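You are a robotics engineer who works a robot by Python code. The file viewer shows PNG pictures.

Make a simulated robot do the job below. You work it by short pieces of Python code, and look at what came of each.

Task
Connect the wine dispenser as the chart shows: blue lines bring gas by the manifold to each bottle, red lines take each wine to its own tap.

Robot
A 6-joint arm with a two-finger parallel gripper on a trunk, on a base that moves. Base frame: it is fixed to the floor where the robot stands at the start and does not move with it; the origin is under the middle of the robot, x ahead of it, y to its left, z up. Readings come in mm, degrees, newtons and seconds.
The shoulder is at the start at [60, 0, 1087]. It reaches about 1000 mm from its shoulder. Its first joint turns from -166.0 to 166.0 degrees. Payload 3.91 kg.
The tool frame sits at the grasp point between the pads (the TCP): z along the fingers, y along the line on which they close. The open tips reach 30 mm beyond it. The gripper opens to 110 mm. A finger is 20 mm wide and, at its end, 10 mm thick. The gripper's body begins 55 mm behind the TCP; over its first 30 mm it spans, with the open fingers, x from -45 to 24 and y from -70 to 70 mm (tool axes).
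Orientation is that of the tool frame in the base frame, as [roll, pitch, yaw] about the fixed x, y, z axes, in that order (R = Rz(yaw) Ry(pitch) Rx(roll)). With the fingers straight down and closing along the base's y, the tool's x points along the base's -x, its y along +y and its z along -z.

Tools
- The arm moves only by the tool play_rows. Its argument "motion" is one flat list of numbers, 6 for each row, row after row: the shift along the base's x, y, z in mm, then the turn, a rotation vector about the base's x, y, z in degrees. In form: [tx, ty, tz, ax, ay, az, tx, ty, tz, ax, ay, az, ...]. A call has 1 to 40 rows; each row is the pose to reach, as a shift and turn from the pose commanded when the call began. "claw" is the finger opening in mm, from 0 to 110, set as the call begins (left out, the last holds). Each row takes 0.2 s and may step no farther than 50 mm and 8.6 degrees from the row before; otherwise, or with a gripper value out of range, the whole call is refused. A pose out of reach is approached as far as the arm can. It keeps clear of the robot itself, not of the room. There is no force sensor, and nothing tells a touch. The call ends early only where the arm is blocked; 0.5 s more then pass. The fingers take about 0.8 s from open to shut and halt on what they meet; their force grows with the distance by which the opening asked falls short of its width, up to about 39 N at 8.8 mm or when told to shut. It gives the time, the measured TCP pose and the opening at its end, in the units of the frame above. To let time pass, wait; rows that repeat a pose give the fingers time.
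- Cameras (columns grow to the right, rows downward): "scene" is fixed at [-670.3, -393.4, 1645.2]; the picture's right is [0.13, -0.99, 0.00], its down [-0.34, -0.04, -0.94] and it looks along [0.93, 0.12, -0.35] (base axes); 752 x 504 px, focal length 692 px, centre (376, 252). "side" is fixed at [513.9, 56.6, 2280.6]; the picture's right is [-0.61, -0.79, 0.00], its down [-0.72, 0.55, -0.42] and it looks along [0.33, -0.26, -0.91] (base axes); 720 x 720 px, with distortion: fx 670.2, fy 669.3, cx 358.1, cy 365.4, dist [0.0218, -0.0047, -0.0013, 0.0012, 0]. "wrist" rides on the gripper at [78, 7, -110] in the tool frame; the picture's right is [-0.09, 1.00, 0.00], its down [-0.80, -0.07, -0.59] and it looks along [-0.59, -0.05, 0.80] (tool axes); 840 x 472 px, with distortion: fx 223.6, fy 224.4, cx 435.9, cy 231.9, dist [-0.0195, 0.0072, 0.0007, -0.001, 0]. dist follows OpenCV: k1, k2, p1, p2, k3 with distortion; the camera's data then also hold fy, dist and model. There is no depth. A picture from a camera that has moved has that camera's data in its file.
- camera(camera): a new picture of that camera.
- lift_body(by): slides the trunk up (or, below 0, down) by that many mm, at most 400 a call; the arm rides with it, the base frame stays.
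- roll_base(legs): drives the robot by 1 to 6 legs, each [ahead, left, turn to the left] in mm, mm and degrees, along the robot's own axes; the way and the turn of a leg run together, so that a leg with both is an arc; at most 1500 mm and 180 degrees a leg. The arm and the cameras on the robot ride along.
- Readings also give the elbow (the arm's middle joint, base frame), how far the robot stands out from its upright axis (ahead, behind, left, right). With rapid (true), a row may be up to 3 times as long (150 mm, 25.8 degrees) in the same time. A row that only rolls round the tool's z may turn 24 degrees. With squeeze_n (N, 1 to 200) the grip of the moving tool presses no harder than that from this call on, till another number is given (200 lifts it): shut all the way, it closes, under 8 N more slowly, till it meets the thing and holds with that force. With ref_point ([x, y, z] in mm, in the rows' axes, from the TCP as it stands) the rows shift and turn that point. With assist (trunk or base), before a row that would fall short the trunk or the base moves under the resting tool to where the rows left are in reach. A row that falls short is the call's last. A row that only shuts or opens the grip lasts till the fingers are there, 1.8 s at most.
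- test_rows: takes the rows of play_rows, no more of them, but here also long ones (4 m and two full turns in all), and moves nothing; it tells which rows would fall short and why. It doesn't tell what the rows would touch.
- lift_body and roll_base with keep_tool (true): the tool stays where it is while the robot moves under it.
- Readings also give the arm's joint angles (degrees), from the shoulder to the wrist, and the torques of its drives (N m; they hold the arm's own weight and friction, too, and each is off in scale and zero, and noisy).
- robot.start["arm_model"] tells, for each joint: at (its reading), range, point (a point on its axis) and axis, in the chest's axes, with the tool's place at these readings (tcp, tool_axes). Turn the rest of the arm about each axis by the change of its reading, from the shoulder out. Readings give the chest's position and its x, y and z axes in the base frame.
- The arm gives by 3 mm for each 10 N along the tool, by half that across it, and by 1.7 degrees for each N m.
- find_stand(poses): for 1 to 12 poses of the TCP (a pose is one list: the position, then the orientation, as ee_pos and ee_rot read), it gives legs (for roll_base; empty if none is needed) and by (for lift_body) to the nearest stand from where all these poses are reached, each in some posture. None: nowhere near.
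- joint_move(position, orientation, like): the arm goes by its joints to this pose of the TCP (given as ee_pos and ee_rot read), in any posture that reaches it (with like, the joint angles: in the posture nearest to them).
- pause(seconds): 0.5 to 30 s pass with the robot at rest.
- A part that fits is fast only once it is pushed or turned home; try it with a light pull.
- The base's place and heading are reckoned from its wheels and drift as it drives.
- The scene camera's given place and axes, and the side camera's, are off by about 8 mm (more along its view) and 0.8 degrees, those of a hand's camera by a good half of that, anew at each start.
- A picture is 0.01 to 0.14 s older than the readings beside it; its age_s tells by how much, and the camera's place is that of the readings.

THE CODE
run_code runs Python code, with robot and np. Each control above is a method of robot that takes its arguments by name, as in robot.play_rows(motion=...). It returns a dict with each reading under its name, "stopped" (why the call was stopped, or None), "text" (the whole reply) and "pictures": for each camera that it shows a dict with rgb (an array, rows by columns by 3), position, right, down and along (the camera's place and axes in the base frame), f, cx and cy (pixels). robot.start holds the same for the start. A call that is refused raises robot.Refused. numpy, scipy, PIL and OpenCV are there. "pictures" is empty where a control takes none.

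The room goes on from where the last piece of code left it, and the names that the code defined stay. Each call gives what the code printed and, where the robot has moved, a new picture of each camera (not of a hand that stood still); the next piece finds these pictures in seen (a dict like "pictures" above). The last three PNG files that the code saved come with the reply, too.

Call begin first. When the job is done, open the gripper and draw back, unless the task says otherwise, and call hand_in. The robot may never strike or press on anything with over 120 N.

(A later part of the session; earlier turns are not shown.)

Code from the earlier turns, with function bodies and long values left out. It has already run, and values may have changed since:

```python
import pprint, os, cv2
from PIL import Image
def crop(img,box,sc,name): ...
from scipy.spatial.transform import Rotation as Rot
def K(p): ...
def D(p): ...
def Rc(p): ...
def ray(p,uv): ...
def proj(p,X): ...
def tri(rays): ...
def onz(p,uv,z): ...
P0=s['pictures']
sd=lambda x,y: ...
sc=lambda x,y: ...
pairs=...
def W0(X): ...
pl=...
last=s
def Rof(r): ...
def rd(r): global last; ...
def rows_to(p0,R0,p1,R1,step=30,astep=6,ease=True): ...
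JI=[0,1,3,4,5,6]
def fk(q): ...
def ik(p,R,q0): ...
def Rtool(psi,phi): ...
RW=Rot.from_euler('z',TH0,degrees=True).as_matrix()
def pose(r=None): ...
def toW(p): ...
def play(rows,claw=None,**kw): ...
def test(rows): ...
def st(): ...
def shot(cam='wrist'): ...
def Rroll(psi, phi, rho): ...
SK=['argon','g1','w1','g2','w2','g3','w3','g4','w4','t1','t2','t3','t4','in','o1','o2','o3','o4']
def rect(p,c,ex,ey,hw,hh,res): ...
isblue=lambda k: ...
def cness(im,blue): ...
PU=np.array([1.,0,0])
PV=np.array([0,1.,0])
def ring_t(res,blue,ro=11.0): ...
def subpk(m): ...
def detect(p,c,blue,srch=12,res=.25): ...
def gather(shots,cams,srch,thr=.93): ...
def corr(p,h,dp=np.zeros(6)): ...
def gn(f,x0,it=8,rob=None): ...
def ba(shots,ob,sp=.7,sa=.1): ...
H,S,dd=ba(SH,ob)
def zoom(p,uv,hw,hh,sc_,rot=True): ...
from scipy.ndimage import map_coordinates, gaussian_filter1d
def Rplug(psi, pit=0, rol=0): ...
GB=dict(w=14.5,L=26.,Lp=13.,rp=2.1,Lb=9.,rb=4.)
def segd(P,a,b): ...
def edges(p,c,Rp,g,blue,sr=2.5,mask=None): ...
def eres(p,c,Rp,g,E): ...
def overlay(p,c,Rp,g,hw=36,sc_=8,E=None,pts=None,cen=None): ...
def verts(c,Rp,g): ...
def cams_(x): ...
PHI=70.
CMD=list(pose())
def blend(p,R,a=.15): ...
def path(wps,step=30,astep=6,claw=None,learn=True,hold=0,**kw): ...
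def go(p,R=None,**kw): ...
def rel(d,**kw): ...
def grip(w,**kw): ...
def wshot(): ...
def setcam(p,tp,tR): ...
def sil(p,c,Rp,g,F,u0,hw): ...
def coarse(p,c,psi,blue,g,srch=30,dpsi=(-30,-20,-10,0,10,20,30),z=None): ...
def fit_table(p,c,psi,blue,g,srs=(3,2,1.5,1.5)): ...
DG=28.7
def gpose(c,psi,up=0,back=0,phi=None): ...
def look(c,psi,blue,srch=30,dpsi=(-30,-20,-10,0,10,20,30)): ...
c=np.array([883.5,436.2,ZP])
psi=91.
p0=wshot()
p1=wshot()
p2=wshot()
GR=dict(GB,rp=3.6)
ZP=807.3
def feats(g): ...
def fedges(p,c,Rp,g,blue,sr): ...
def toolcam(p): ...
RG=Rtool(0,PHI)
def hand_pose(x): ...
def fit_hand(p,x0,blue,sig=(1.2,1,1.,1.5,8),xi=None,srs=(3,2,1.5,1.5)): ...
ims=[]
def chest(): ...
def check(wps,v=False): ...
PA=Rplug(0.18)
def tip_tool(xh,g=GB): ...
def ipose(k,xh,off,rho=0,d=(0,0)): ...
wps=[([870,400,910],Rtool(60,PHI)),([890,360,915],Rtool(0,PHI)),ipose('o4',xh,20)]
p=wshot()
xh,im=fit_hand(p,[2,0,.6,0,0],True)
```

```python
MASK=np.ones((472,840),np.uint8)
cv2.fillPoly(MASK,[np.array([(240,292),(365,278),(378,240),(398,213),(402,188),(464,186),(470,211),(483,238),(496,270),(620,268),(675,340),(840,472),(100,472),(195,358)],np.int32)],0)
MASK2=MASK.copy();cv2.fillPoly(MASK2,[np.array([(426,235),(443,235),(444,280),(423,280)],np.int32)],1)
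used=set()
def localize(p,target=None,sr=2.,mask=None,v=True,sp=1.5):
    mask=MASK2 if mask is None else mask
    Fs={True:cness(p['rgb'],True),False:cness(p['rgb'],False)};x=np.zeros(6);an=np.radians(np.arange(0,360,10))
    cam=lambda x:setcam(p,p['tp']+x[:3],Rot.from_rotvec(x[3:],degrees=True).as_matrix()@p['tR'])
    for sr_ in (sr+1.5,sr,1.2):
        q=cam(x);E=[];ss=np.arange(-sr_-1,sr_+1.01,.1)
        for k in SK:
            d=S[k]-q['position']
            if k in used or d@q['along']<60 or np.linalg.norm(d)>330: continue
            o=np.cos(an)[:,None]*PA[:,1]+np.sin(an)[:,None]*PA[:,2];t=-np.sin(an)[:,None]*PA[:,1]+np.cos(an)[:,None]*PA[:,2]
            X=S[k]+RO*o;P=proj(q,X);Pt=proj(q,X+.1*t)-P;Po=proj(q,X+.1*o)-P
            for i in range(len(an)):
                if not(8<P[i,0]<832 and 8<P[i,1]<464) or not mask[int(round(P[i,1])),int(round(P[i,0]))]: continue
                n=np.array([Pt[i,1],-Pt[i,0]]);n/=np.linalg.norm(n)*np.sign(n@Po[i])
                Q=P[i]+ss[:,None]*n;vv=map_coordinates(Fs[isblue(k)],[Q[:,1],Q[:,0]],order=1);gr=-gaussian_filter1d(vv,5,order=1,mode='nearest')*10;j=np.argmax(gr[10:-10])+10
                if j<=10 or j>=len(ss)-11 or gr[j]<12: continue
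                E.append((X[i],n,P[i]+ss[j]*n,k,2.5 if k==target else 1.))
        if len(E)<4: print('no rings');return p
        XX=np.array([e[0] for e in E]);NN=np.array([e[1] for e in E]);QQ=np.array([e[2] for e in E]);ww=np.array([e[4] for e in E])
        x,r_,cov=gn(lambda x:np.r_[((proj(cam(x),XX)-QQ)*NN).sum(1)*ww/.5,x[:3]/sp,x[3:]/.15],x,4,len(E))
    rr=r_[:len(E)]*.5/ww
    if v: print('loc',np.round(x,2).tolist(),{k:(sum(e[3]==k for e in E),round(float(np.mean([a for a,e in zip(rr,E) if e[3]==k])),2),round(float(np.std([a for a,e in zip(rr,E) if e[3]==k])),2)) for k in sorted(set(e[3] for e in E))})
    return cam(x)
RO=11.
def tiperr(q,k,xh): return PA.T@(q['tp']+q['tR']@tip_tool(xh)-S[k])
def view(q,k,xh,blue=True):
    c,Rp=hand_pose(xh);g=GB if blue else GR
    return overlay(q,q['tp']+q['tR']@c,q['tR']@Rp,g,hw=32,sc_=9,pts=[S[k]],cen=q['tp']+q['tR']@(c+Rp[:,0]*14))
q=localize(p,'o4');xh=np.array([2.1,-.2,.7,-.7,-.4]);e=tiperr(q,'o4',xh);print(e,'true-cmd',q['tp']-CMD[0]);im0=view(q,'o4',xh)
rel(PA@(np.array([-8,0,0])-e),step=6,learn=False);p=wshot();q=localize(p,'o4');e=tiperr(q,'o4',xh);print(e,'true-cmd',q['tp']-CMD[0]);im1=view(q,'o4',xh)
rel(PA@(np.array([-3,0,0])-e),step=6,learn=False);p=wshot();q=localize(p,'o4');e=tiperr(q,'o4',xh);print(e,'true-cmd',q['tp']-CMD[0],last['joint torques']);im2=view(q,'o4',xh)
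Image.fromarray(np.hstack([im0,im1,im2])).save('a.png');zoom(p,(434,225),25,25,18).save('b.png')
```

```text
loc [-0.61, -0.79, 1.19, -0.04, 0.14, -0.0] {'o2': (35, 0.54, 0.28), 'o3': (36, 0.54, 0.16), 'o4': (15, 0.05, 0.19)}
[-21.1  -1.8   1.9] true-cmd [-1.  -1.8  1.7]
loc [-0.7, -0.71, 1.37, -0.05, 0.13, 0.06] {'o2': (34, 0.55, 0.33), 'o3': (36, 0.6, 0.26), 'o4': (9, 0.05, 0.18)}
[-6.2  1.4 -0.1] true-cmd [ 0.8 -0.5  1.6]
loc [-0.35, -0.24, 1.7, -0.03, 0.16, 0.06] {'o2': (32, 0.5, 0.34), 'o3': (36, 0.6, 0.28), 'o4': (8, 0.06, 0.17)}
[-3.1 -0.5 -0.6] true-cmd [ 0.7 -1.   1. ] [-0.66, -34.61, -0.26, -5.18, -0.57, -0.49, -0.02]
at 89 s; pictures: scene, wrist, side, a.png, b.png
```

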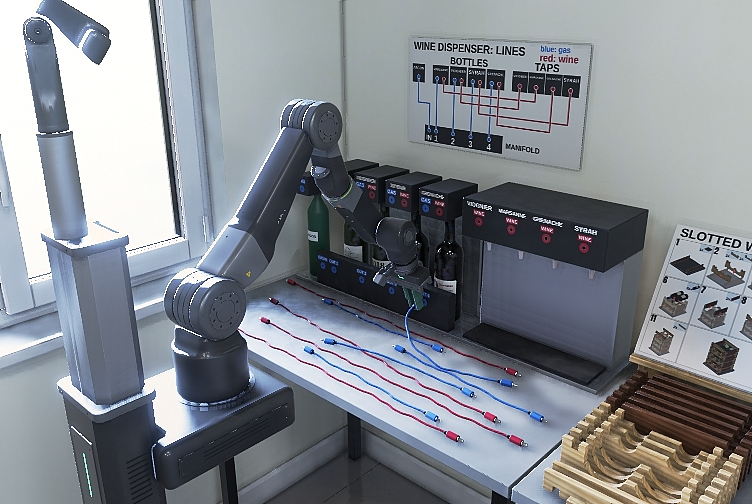

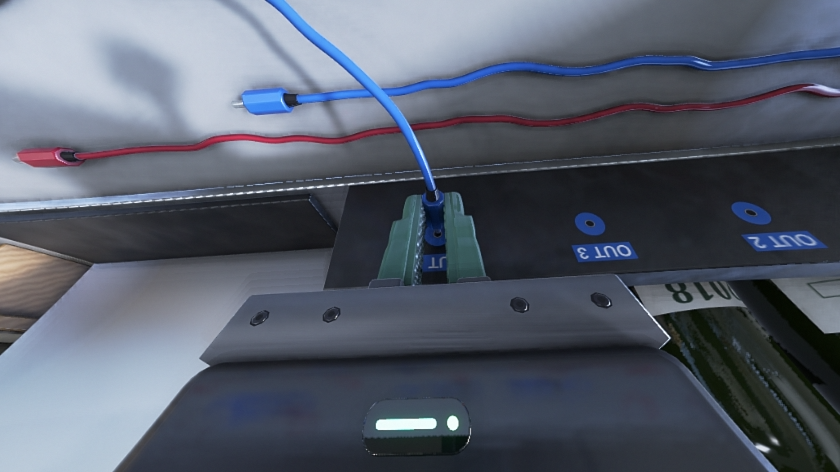

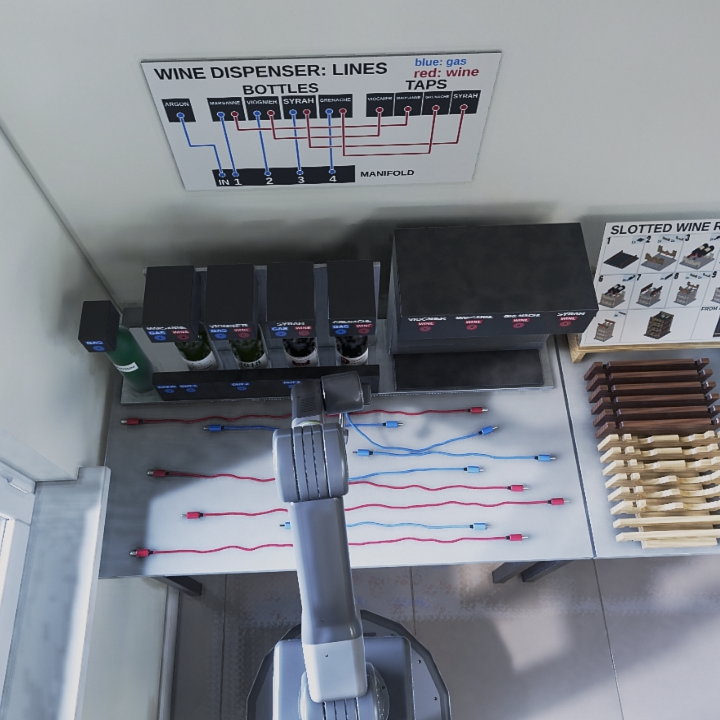

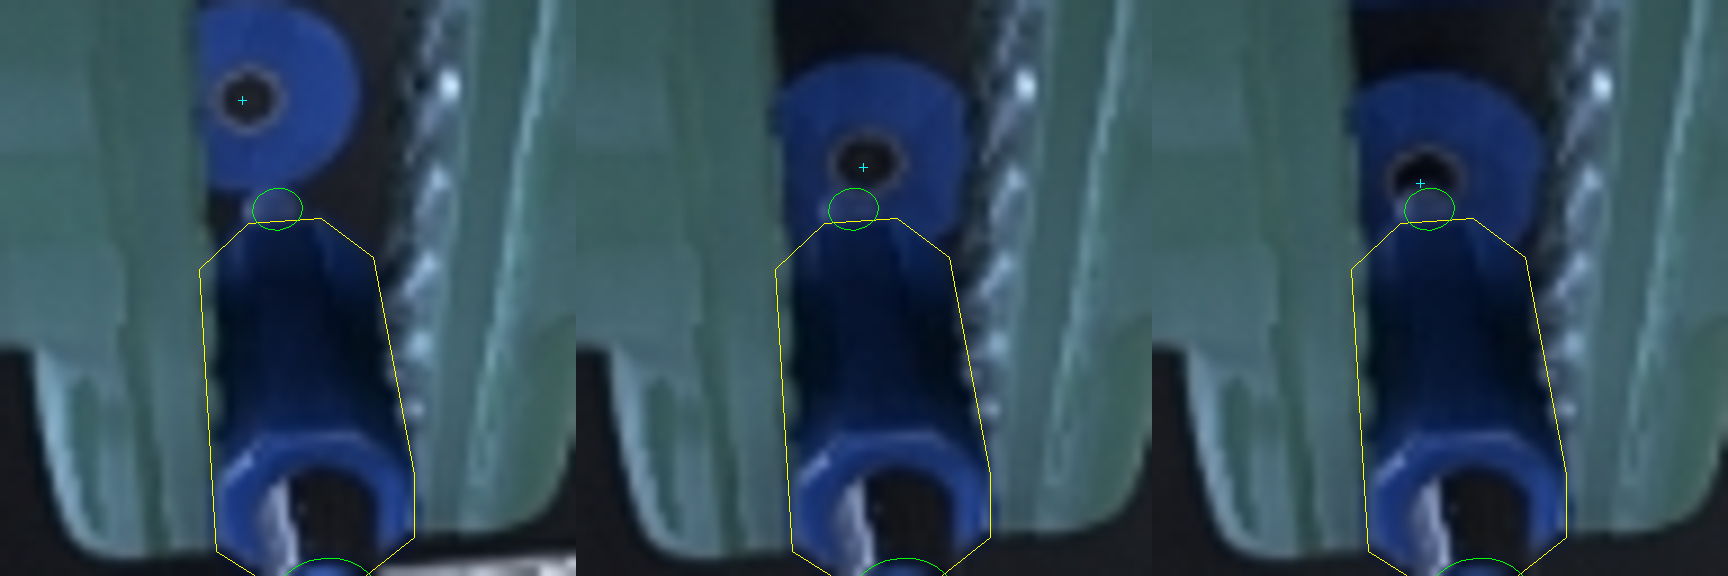

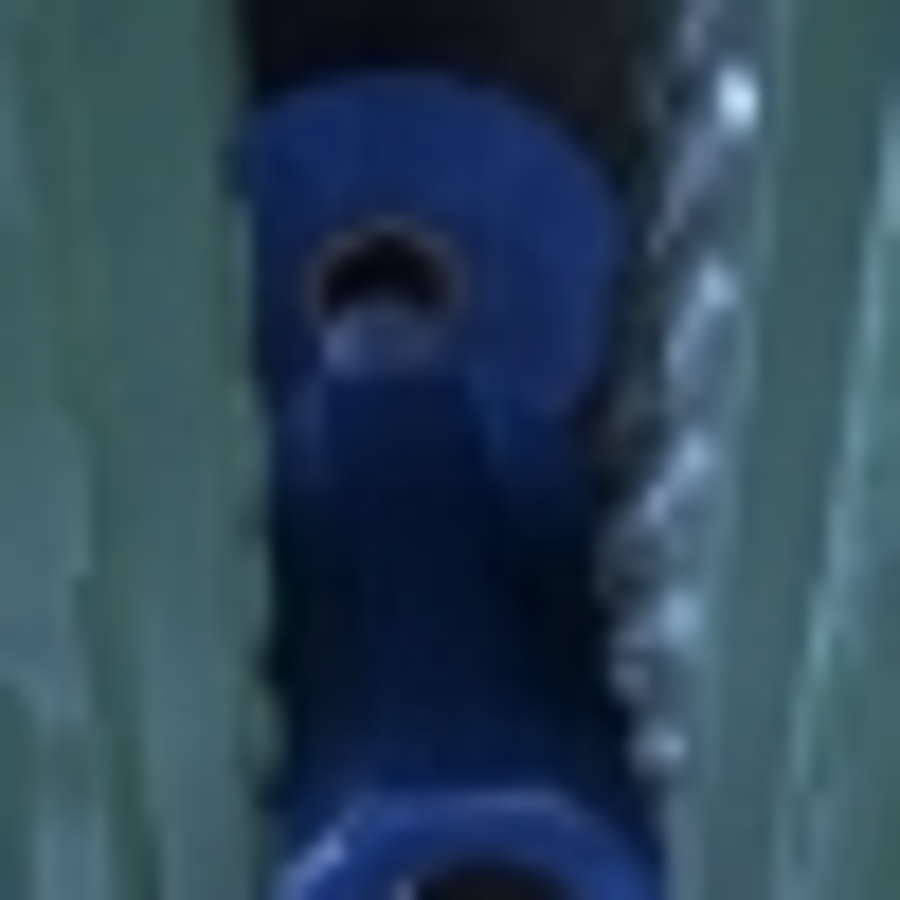

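```python
RO=10.55
q=localize(p,'o4');e=tiperr(q,'o4',xh);print(e)
ims=[]
for tgt in (-1.5,1.5,5):
    rel(PA@(np.array([tgt,0,0])-e)*[1,.7,.7] if tgt<2 else PA@np.array([3.5,0,0]),step=3,learn=False);p=wshot();q=localize(p,'o4');e=tiperr(q,'o4',xh);print(tgt,e,'true-cmd',q['tp']-CMD[0],last['joint torques']);ims.append(view(q,'o4',xh))
Image.fromarray(np.hstack(ims)).save('a.png')
```

```text
loc [-0.16, 0.04, 1.05, -0.01, -0.01, 0.03] {'o2': (36, 0.13, 0.13), 'o3': (36, 0.12, 0.1), 'o4': (8, 0.01, 0.08)}
[-2.9 -0.2 -1.1]
loc [-0.3, 0.39, 0.6, 0.07, -0.02, 0.08] {'o2': (36, 0.13, 0.15), 'o3': (36, 0.1, 0.09), 'o4': (8, -0.0, 0.05)}
-1.5 [-1.  -0.1  0.1] true-cmd [ 1.4 -0.7  0.8] [-0.34, -34.52, -0.24, -5.4, -0.53, -0.41, -0.05]
loc [-0.87, 0.42, 0.71, -0.01, -0.02, 0.05] {'o2': (36, 0.1, 0.15), 'o3': (36, 0.09, 0.08), 'o4': (8, -0.0, 0.08)}
1.5 [ 1.  -0.4 -0.2] true-cmd [ 0.9 -1.1  0.6] [-1.26, -33.47, 0.3, -5.73, -0.55, -0.57, 0.0]
loc [-0.31, 0.42, -0.25, -0.06, 0.0, 0.1] {'o2': (36, 0.11, 0.12), 'o3': (36, 0.08, 0.09), 'o4': (8, 0.01, 0.08)}
5 [ 2.9 -0.5 -0.1] true-cmd [-0.6 -1.1  0.9] [-0.83, -35.95, -0.08, -7.21, -0.69, -1.18, -0.05]
at 93 s; pictures: scene, wrist, side, a.png
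```

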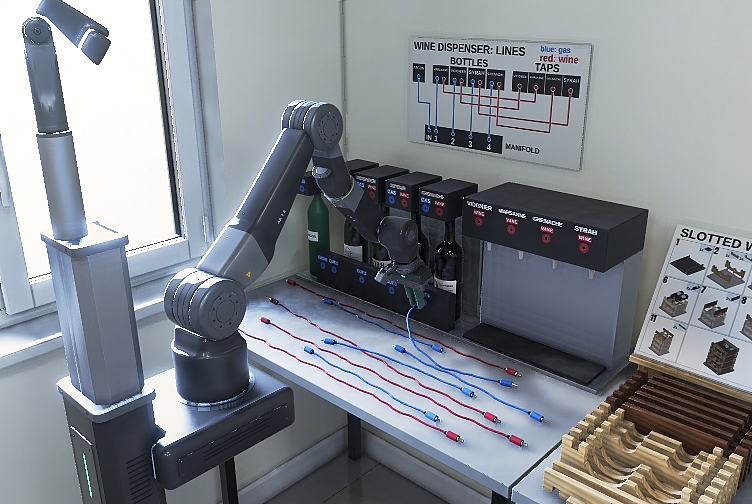

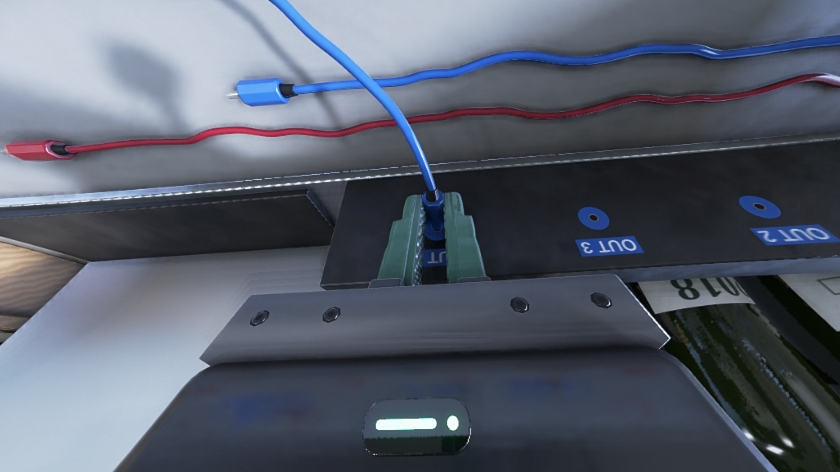

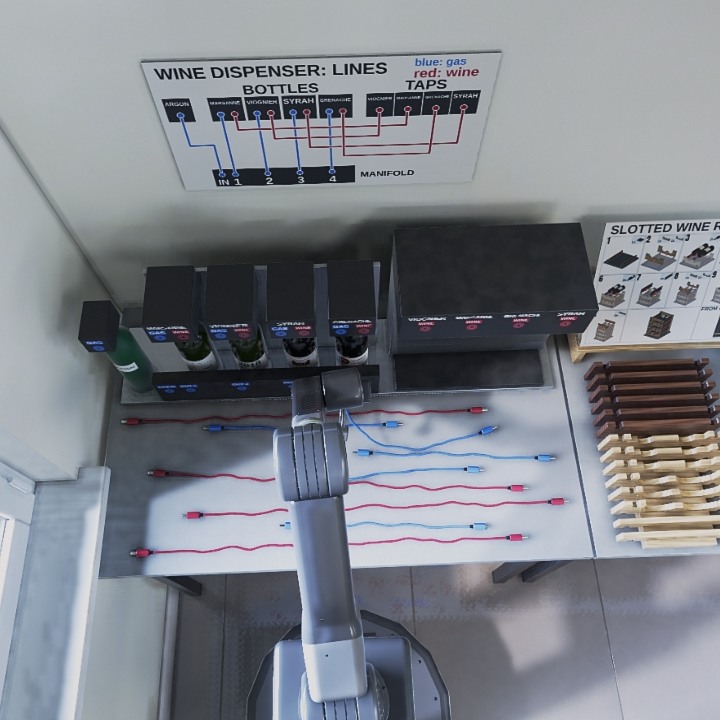

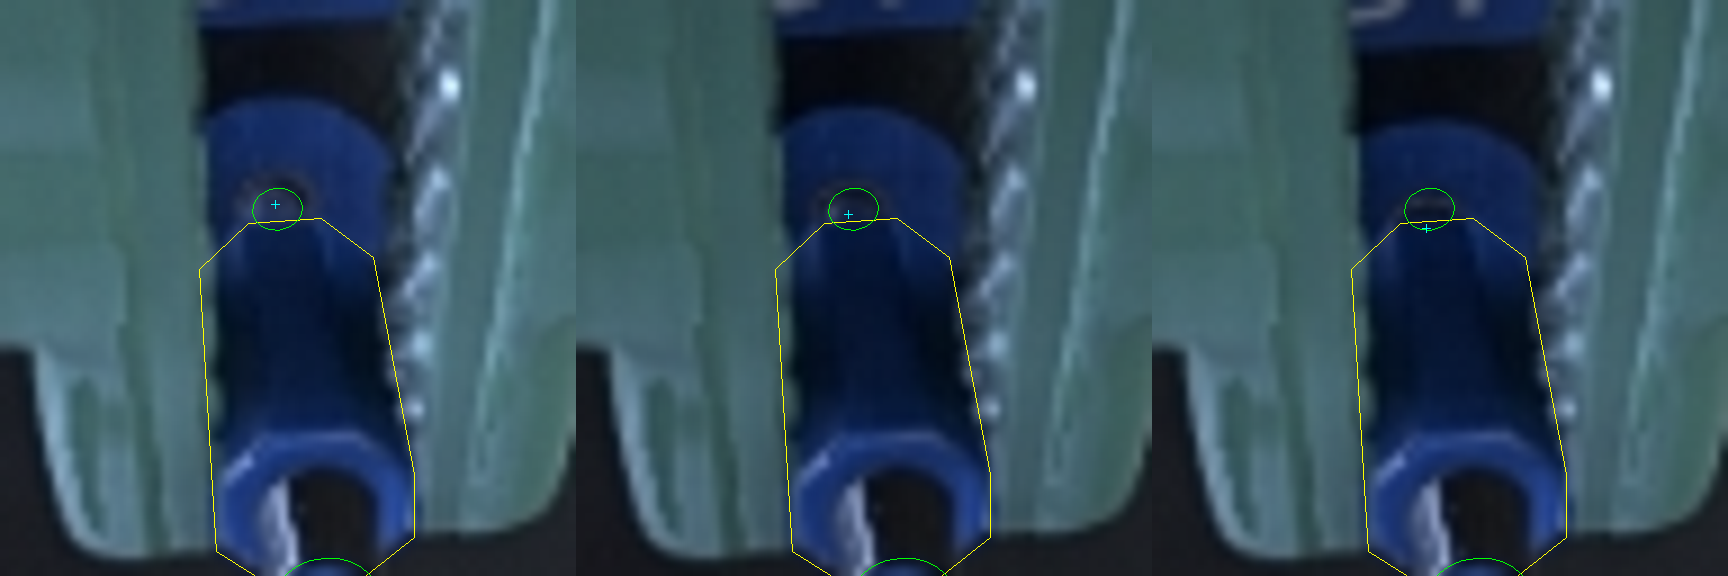

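```python
def force(tq0):
    # least-squares tip force from joint torque change (N, work frame)
    cp,cR=chest();q=np.array(last['joint angles'],float);J=[]
    for i in JI:
        a,Ra,_=fk(q);q2=q.copy();q2[i]+=.01;b,Rb,_=fk(q2);J.append(cR@((b+Rb[:,2]*DG)-(a+Ra[:,2]*DG))/np.radians(.01)/1000)
    w=1/np.array([.4,.7,.3,.08,.08,.05]);dt=(np.array(last['joint torques'])-tq0)[JI]
    return np.linalg.lstsq(np.array(J)*w[:,None],dt*w,rcond=None)[0]
tq0=np.array([-0.34, -34.52, -0.24, -5.4, -0.53, -0.41, -0.05]);ims=[]
for i in range(6):
    rel(PA@np.array([2.5,0,0]),step=3,learn=False);p=wshot();q=localize(p,'o4',v=False);e=tiperr(q,'o4',xh);F=force(tq0);print(e,'true-cmd',q['tp']-CMD[0],'meas-cmd',p['mp']-CMD[0],'F',F,last['finger_gap']);ims.append(view(q,'o4',xh))
    if abs(F[0])>22: break
Image.fromarray(np.hstack(ims[-3:])).save('a.png')
```

```text
[ 5.4 -0.5 -0.2] true-cmd [-0.6 -1.3  0.7] meas-cmd [-0.4 -1.7  1. ] F [ 3.3  0.4 -1.7] 12.4
[ 6.2 -0.5 -0.2] true-cmd [-2.1 -1.2  0.9] meas-cmd [-2.  -1.1  0. ] F [ 4.9 -0.4  0.9] 12.4
[ 6.9 -0.5 -0.1] true-cmd [-3.8 -1.2  1.1] meas-cmd [-4.6 -1.1  0.5] F [ 7.7 -0.1  1.5] 12.4
[10.  -0.8  0.2] true-cmd [-3.3 -1.4  1.4] meas-cmd [-2.5 -0.5  1.1] F [7.  1.2 1.3] 12.4
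[11.6 -0.6 -0.2] true-cmd [-4.1 -1.2  1.1] meas-cmd [-3.5 -0.5  0.1] F [8.2 0.4 0.6] 12.4
[11.6 -0.6 -0.1] true-cmd [-6.6 -1.2  1.3] meas-cmd [-6.1 -0.4  0.6] F [11.5  0.6  2.2] 12.4
at 98 s; pictures: scene, wrist, side, a.png
```

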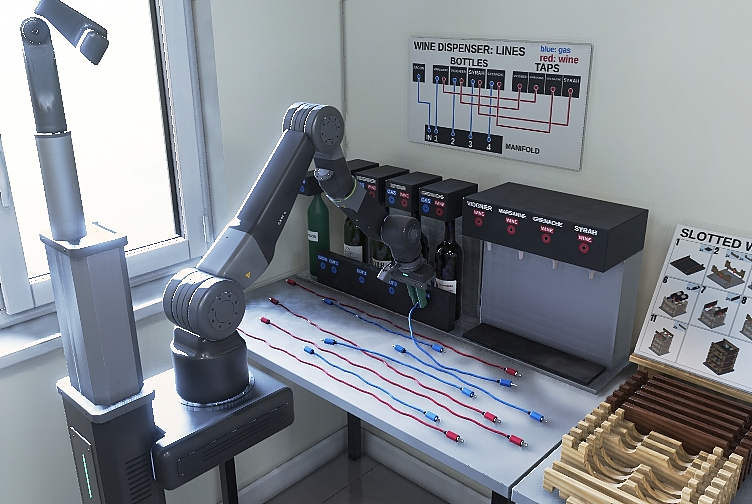

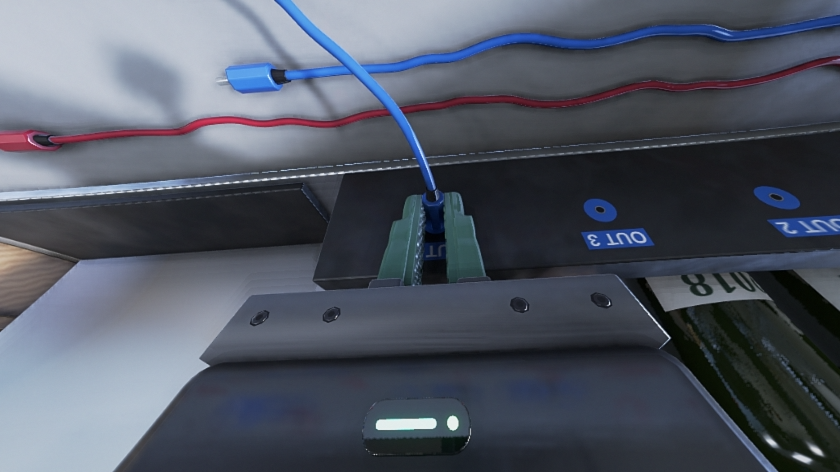

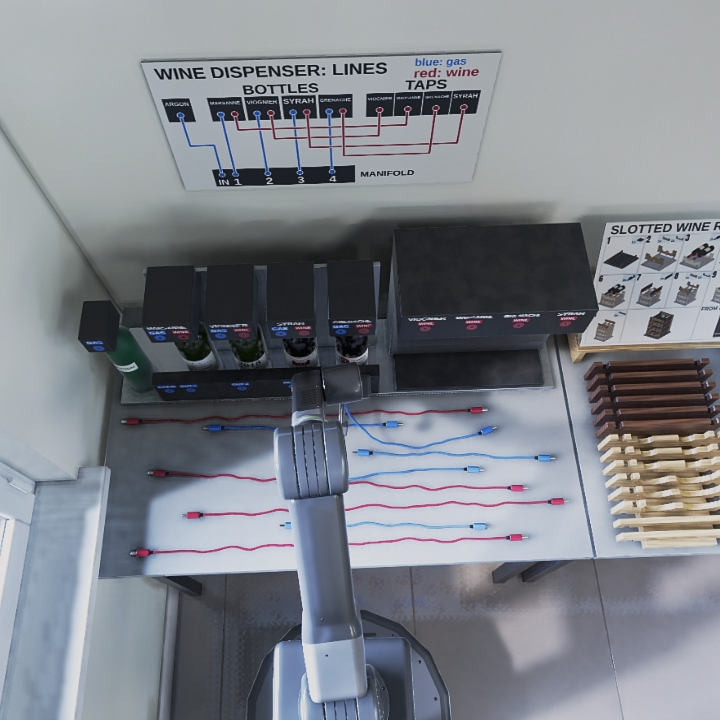

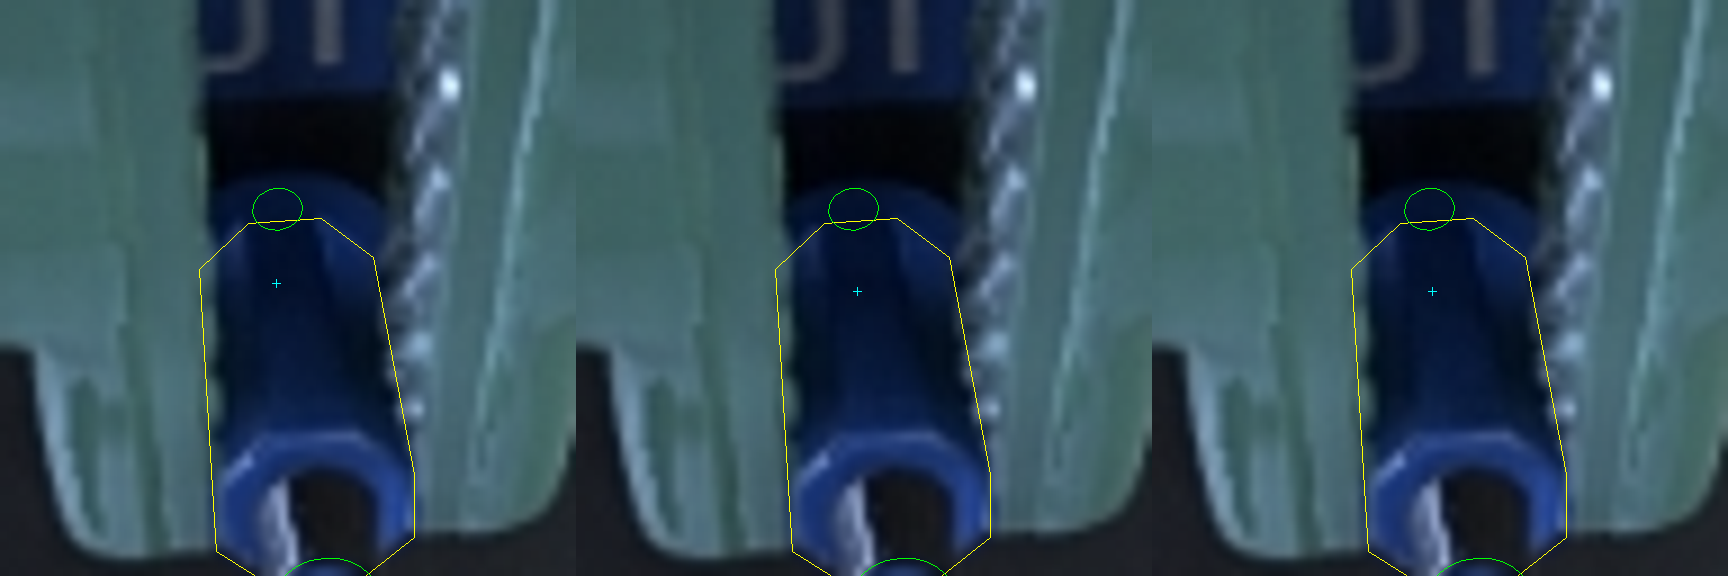

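```python
for d in (2.5,2.5,-6,-5.5,-2.5,-2):
    rel(PA@np.array([d,0,0]),step=3,learn=False);p=wshot();q=localize(p,'o4',v=False);e=tiperr(q,'o4',xh);F=force(tq0);print(d,e,'true-cmd',q['tp']-CMD[0],'F',F,last['finger_gap'])
x2,im=fit_hand(p,xh,True)
Image.fromarray(view(q,'o4',xh)).save('a.png')
```

```text
2.5 [11.6 -0.6 -0.2] true-cmd [-8.9 -1.2  1.4] F [15.8  1.1  3.8] 12.4
2.5 [11.9 -0.4 -0.6] true-cmd [-10.9  -1.1   1.3] F [19.2 -0.7  5.3] 12.4
-6 [11.7 -0.5 -0.3] true-cmd [-5.5 -1.2  1. ] F [10.8 -0.4  1.9] 12.4
-5.5 [11.7 -0.5 -0.3] true-cmd [-0.3 -1.1  0.7] F [2.1 0.5 2.3] 12.4
-2.5 [11.7 -0.5 -0.2] true-cmd [ 2.  -1.   0.5] F [-1.9  1.8 -1.2] 12.4
-2 [11.5 -0.6 -0.1] true-cmd [ 3.7 -1.1  0.5] F [-6.1  1.1  1.3] 12.4
hand [1.83, -0.24, 0.57, -1.03, -1.48] n 20 rms 0.12 {'f': 9.0, 't': 9.0, 'b': 0.03, 'c': -0.02}
at 104 s; pictures: scene, wrist, side, a.png
```

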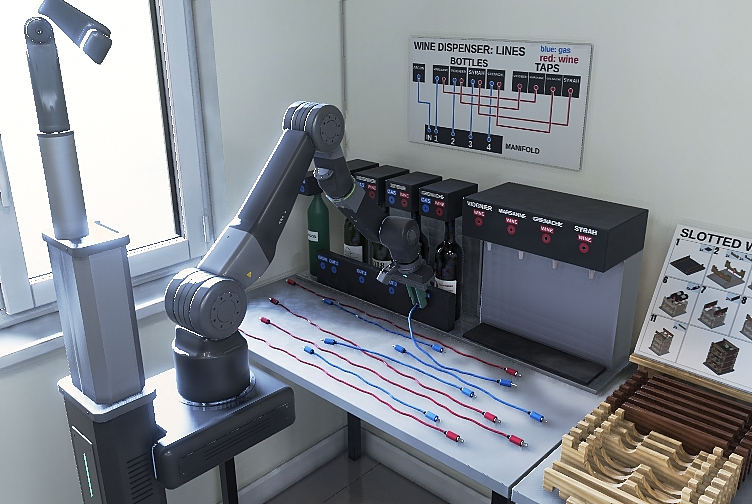

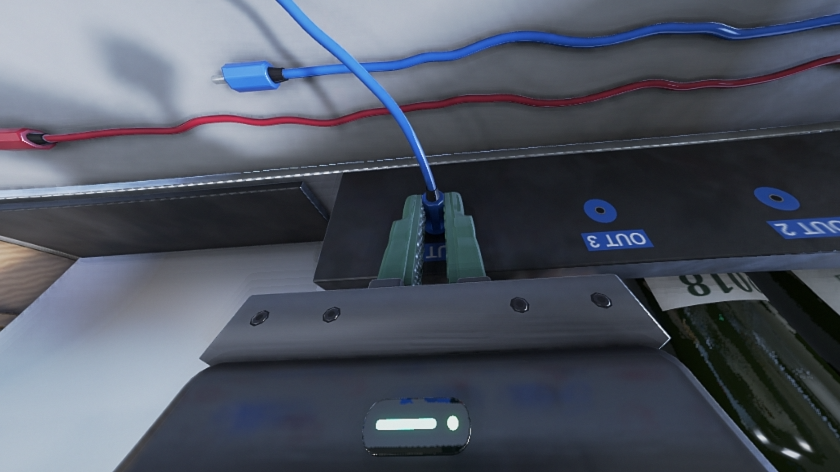

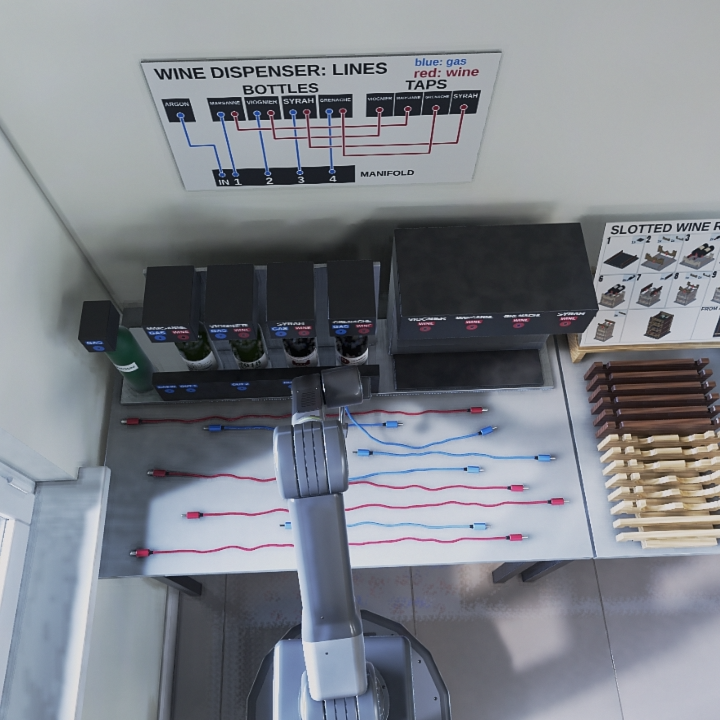

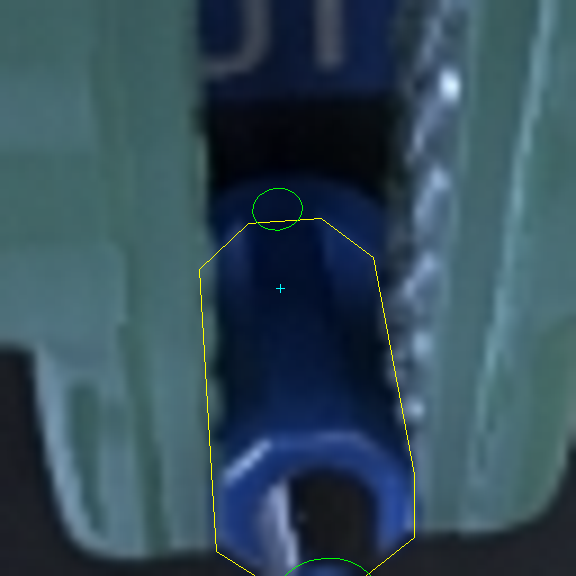

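```python
rel(PA@np.array([11,0,0]),step=4,learn=False);rel(PA@np.array([-6,0,0]),step=4,learn=False)
grip(28);used.add('o4')
rel([-12,0,40],step=15);rel([-40,0,30])
R=Rtool(55,80);wps=[([895,335,965],R)]
if check(wps): path(wps,claw=60)
p=wshot();q=localize(p,mask=MASK)
cpl=S['o4']-PA[:,0]*(GB['L']/2)
Image.fromarray(overlay(q,cpl,PA,GB,hw=50,sc_=9)).save('a.png')
sv=shot('side');crop(sv['rgb'],(290,360,590,560),4,'b.png')
```

```text
check: maxstep 8.7 err 0.0 min [ -4.9  42.5   0.   80.    0.   30.1 -62.1] max [ 0.2 45.   0.  88.  10.9 49.6 -1.5] end [  0.2  45.    0.   80.   10.7  49.6 -62.1]
no rings
at 112 s; pictures: scene, wrist, side, a.png, b.png
```

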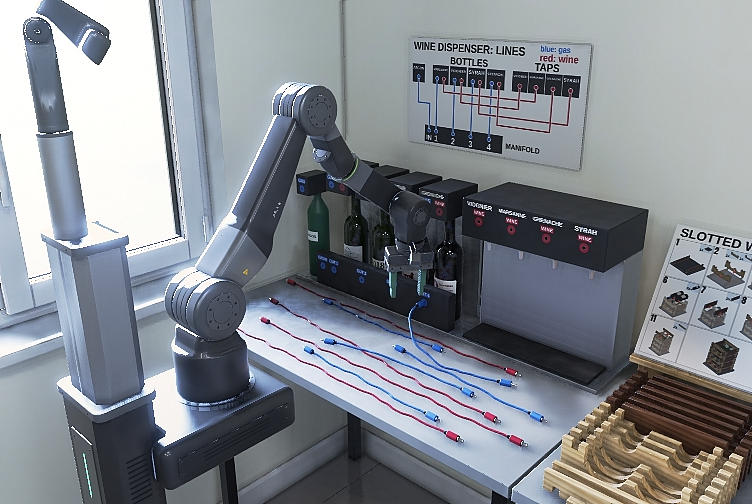

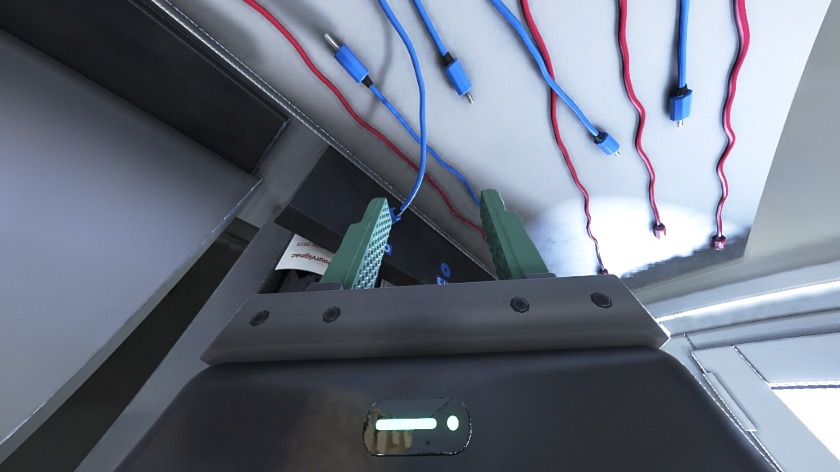

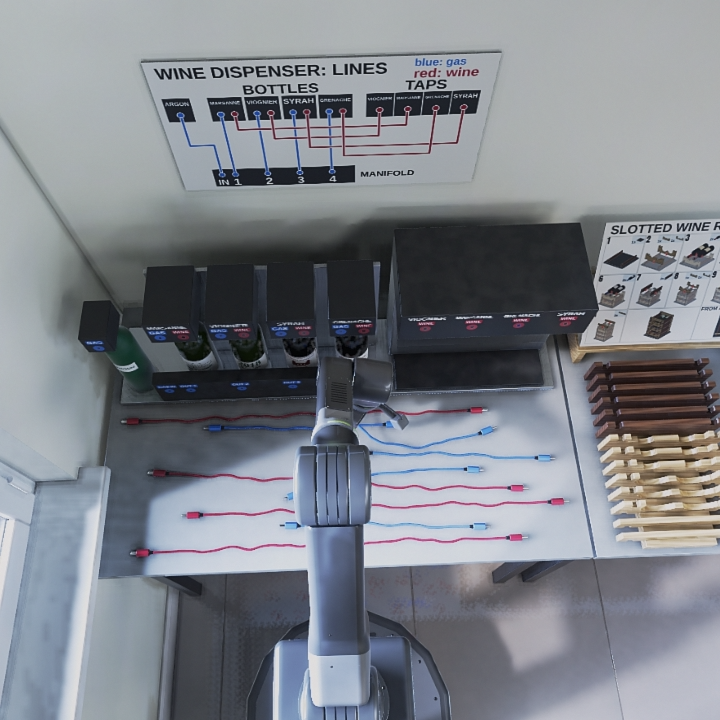

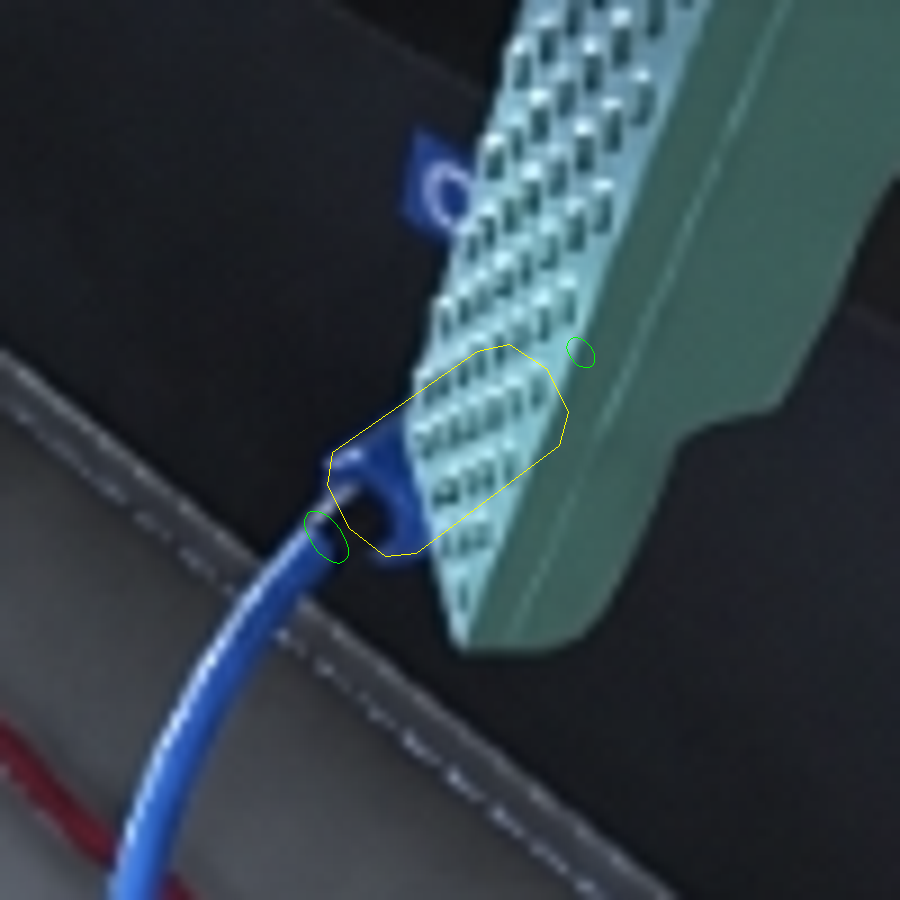

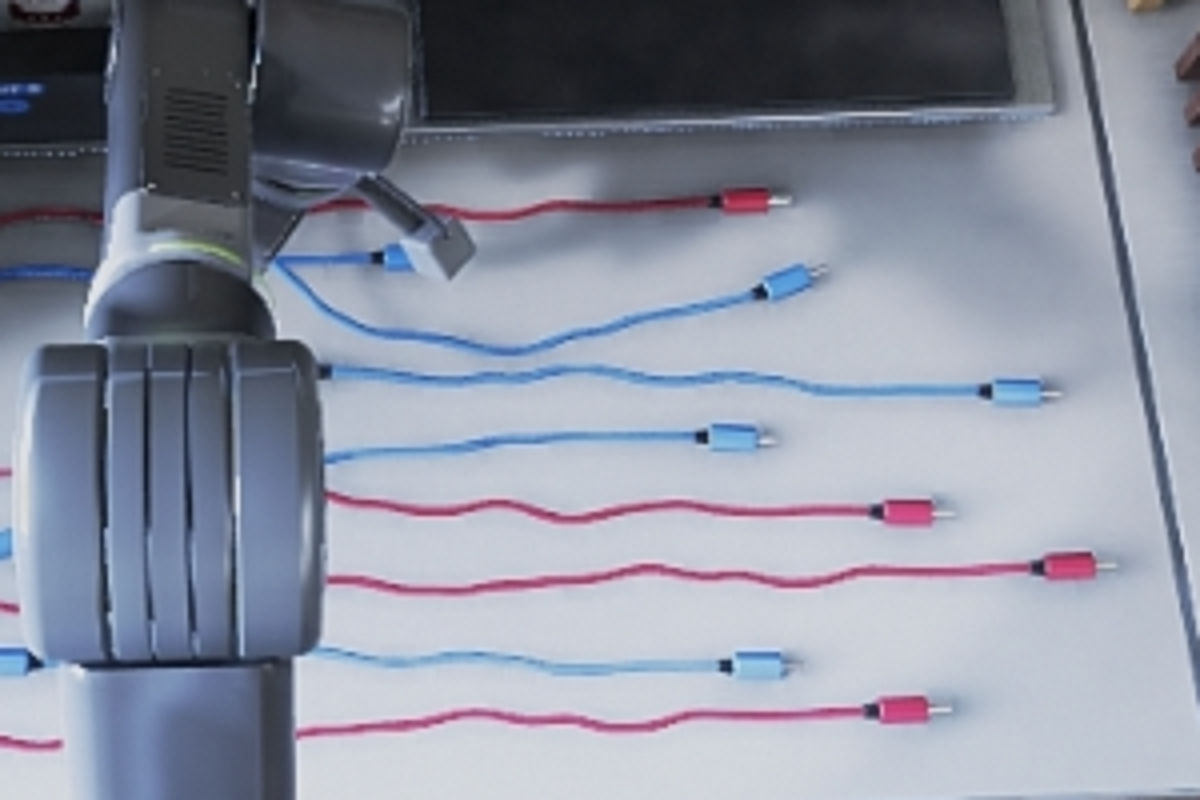

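```python
PTS=dict(S);PTS['b3L']=np.array([849.4,317.5,ZP]);PTS['b2L']=np.array([883.5,436,ZP])
FC={}
for cam,i,fn in (('side',0,sd),('scene',1,sc)):
    p=toW(P0[cam]);uv=np.array([fn(*pairs[k][i]) for k in PTS]);X=np.array(list(PTS.values()))
    x,r_,_=gn(lambda x:np.r_[(proj(corr(p,np.zeros(6),x),X)-uv).ravel()/.3,x[:3]/20,x[3:]/1.2],np.zeros(6),5)
    FC[cam]=corr(p,np.zeros(6),x);print(cam,x,np.std(r_[:-6])*.3)
def fixed(cam):
    q=dict(FC[cam]);q['rgb']=robot.camera(camera=cam)['pictures'][cam]['rgb'];return q
def topview(q,name='a.png',u=(590,1010),v=(-180,920),z=ZP,res=.65):
    c=[(u[0]+u[1])/2,(v[0]+v[1])/2,z];im=rect(q,c,-PV,-PU,(v[1]-v[0])/2,(u[1]-u[0])/2,res).copy()
    for vv in range(int(np.ceil(v[0]/50))*50,v[1],50):
        for uu in range(int(np.ceil(u[0]/50))*50,u[1],50): cv2.drawMarker(im,(int((v[1]-vv)/res),int((u[1]-uu)/res)),(0,160,0),cv2.MARKER_CROSS,5,1)
        cv2.putText(im,str(vv),(int((v[1]-vv)/res)-14,12),0,.42,(255,255,0),1)
    for uu in range(int(np.ceil(u[0]/50))*50,u[1],50): cv2.putText(im,str(uu),(2,int((u[1]-uu)/res)+4),0,.42,(255,255,0),1)
    if name: Image.fromarray(im).save(name)
    return im
topview(fixed('side'))
for k,(a,b) in pl.items(): print(k,onz(FC['side'],sd(*a),ZP),onz(FC['side'],sd(*b),ZP))
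c=onz(FC['side'],(290+787/4-.5,360+282/4-.5),ZP);print(c)
psi=-70
wps=[([860,250,980],Rtool(0,85)),([870,100,930],Rtool(-50,75)),gpose(c,psi,up=45,back=10)]
if check(wps): path(wps,claw=34)
c,psi,im1,p=look(c,psi,True)
go(*gpose(c,psi,up=15));c,psi,im2,p=look(c,psi,True,6,(0,))
Image.fromarray(np.hstack([im1,im2])).save('b.png')
```

```text
side [10.   9.1 -4.1 -0.2  0.4  0. ] 0.22970317114285227
scene [ 6.5 12.5  3.4 -0.   0.6  0.4] 0.15717538632700698
rA [944.5 848.7 807.3] [943.3  49.7 807.3]
b1 [921.7 657.8 807.3] [916.1 249.  807.3]
b2 [884.2 435.7 807.3] [893.1  26.7 807.3]
b3 [850.1 316.8 807.3] [822.7 -91.  807.3]
rB [820.1 776.7 807.3] [755.3 -19.  807.3]
b4 [758.5 476.7 807.3] [801.7  72.9 807.3]
rC [721.9 694.7 807.3] [ 722.7 -104.5  807.3]
b5 [691.9 481.9 807.3] [674.8  72.3 807.3]
rD [646.  798.3 807.3] [648.2  -1.5 807.3]
[892.   30.7 807.3]
check: maxstep 7.8 err 0.0 min [  0.8  41.6   0.   78.8 -29.1  32.2 -56.7] max [20.7 58.9  0.  85.5  9.9 48.9 72.5] end [ 20.7  58.9   0.   78.8 -29.1  32.2  72.5]
plug [891.5  31.4 807.3] -71.4 score 0.78 n 69 rms 0.13 meas-cmd [ 0.  -0.2  1. ]
plug [891.8  31.3 807.3] -71.3 score 0.75 n 80 rms 0.14 meas-cmd [-0.8  0.2  1. ]
at 120 s; pictures: scene, wrist, side, a.png, b.png
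```

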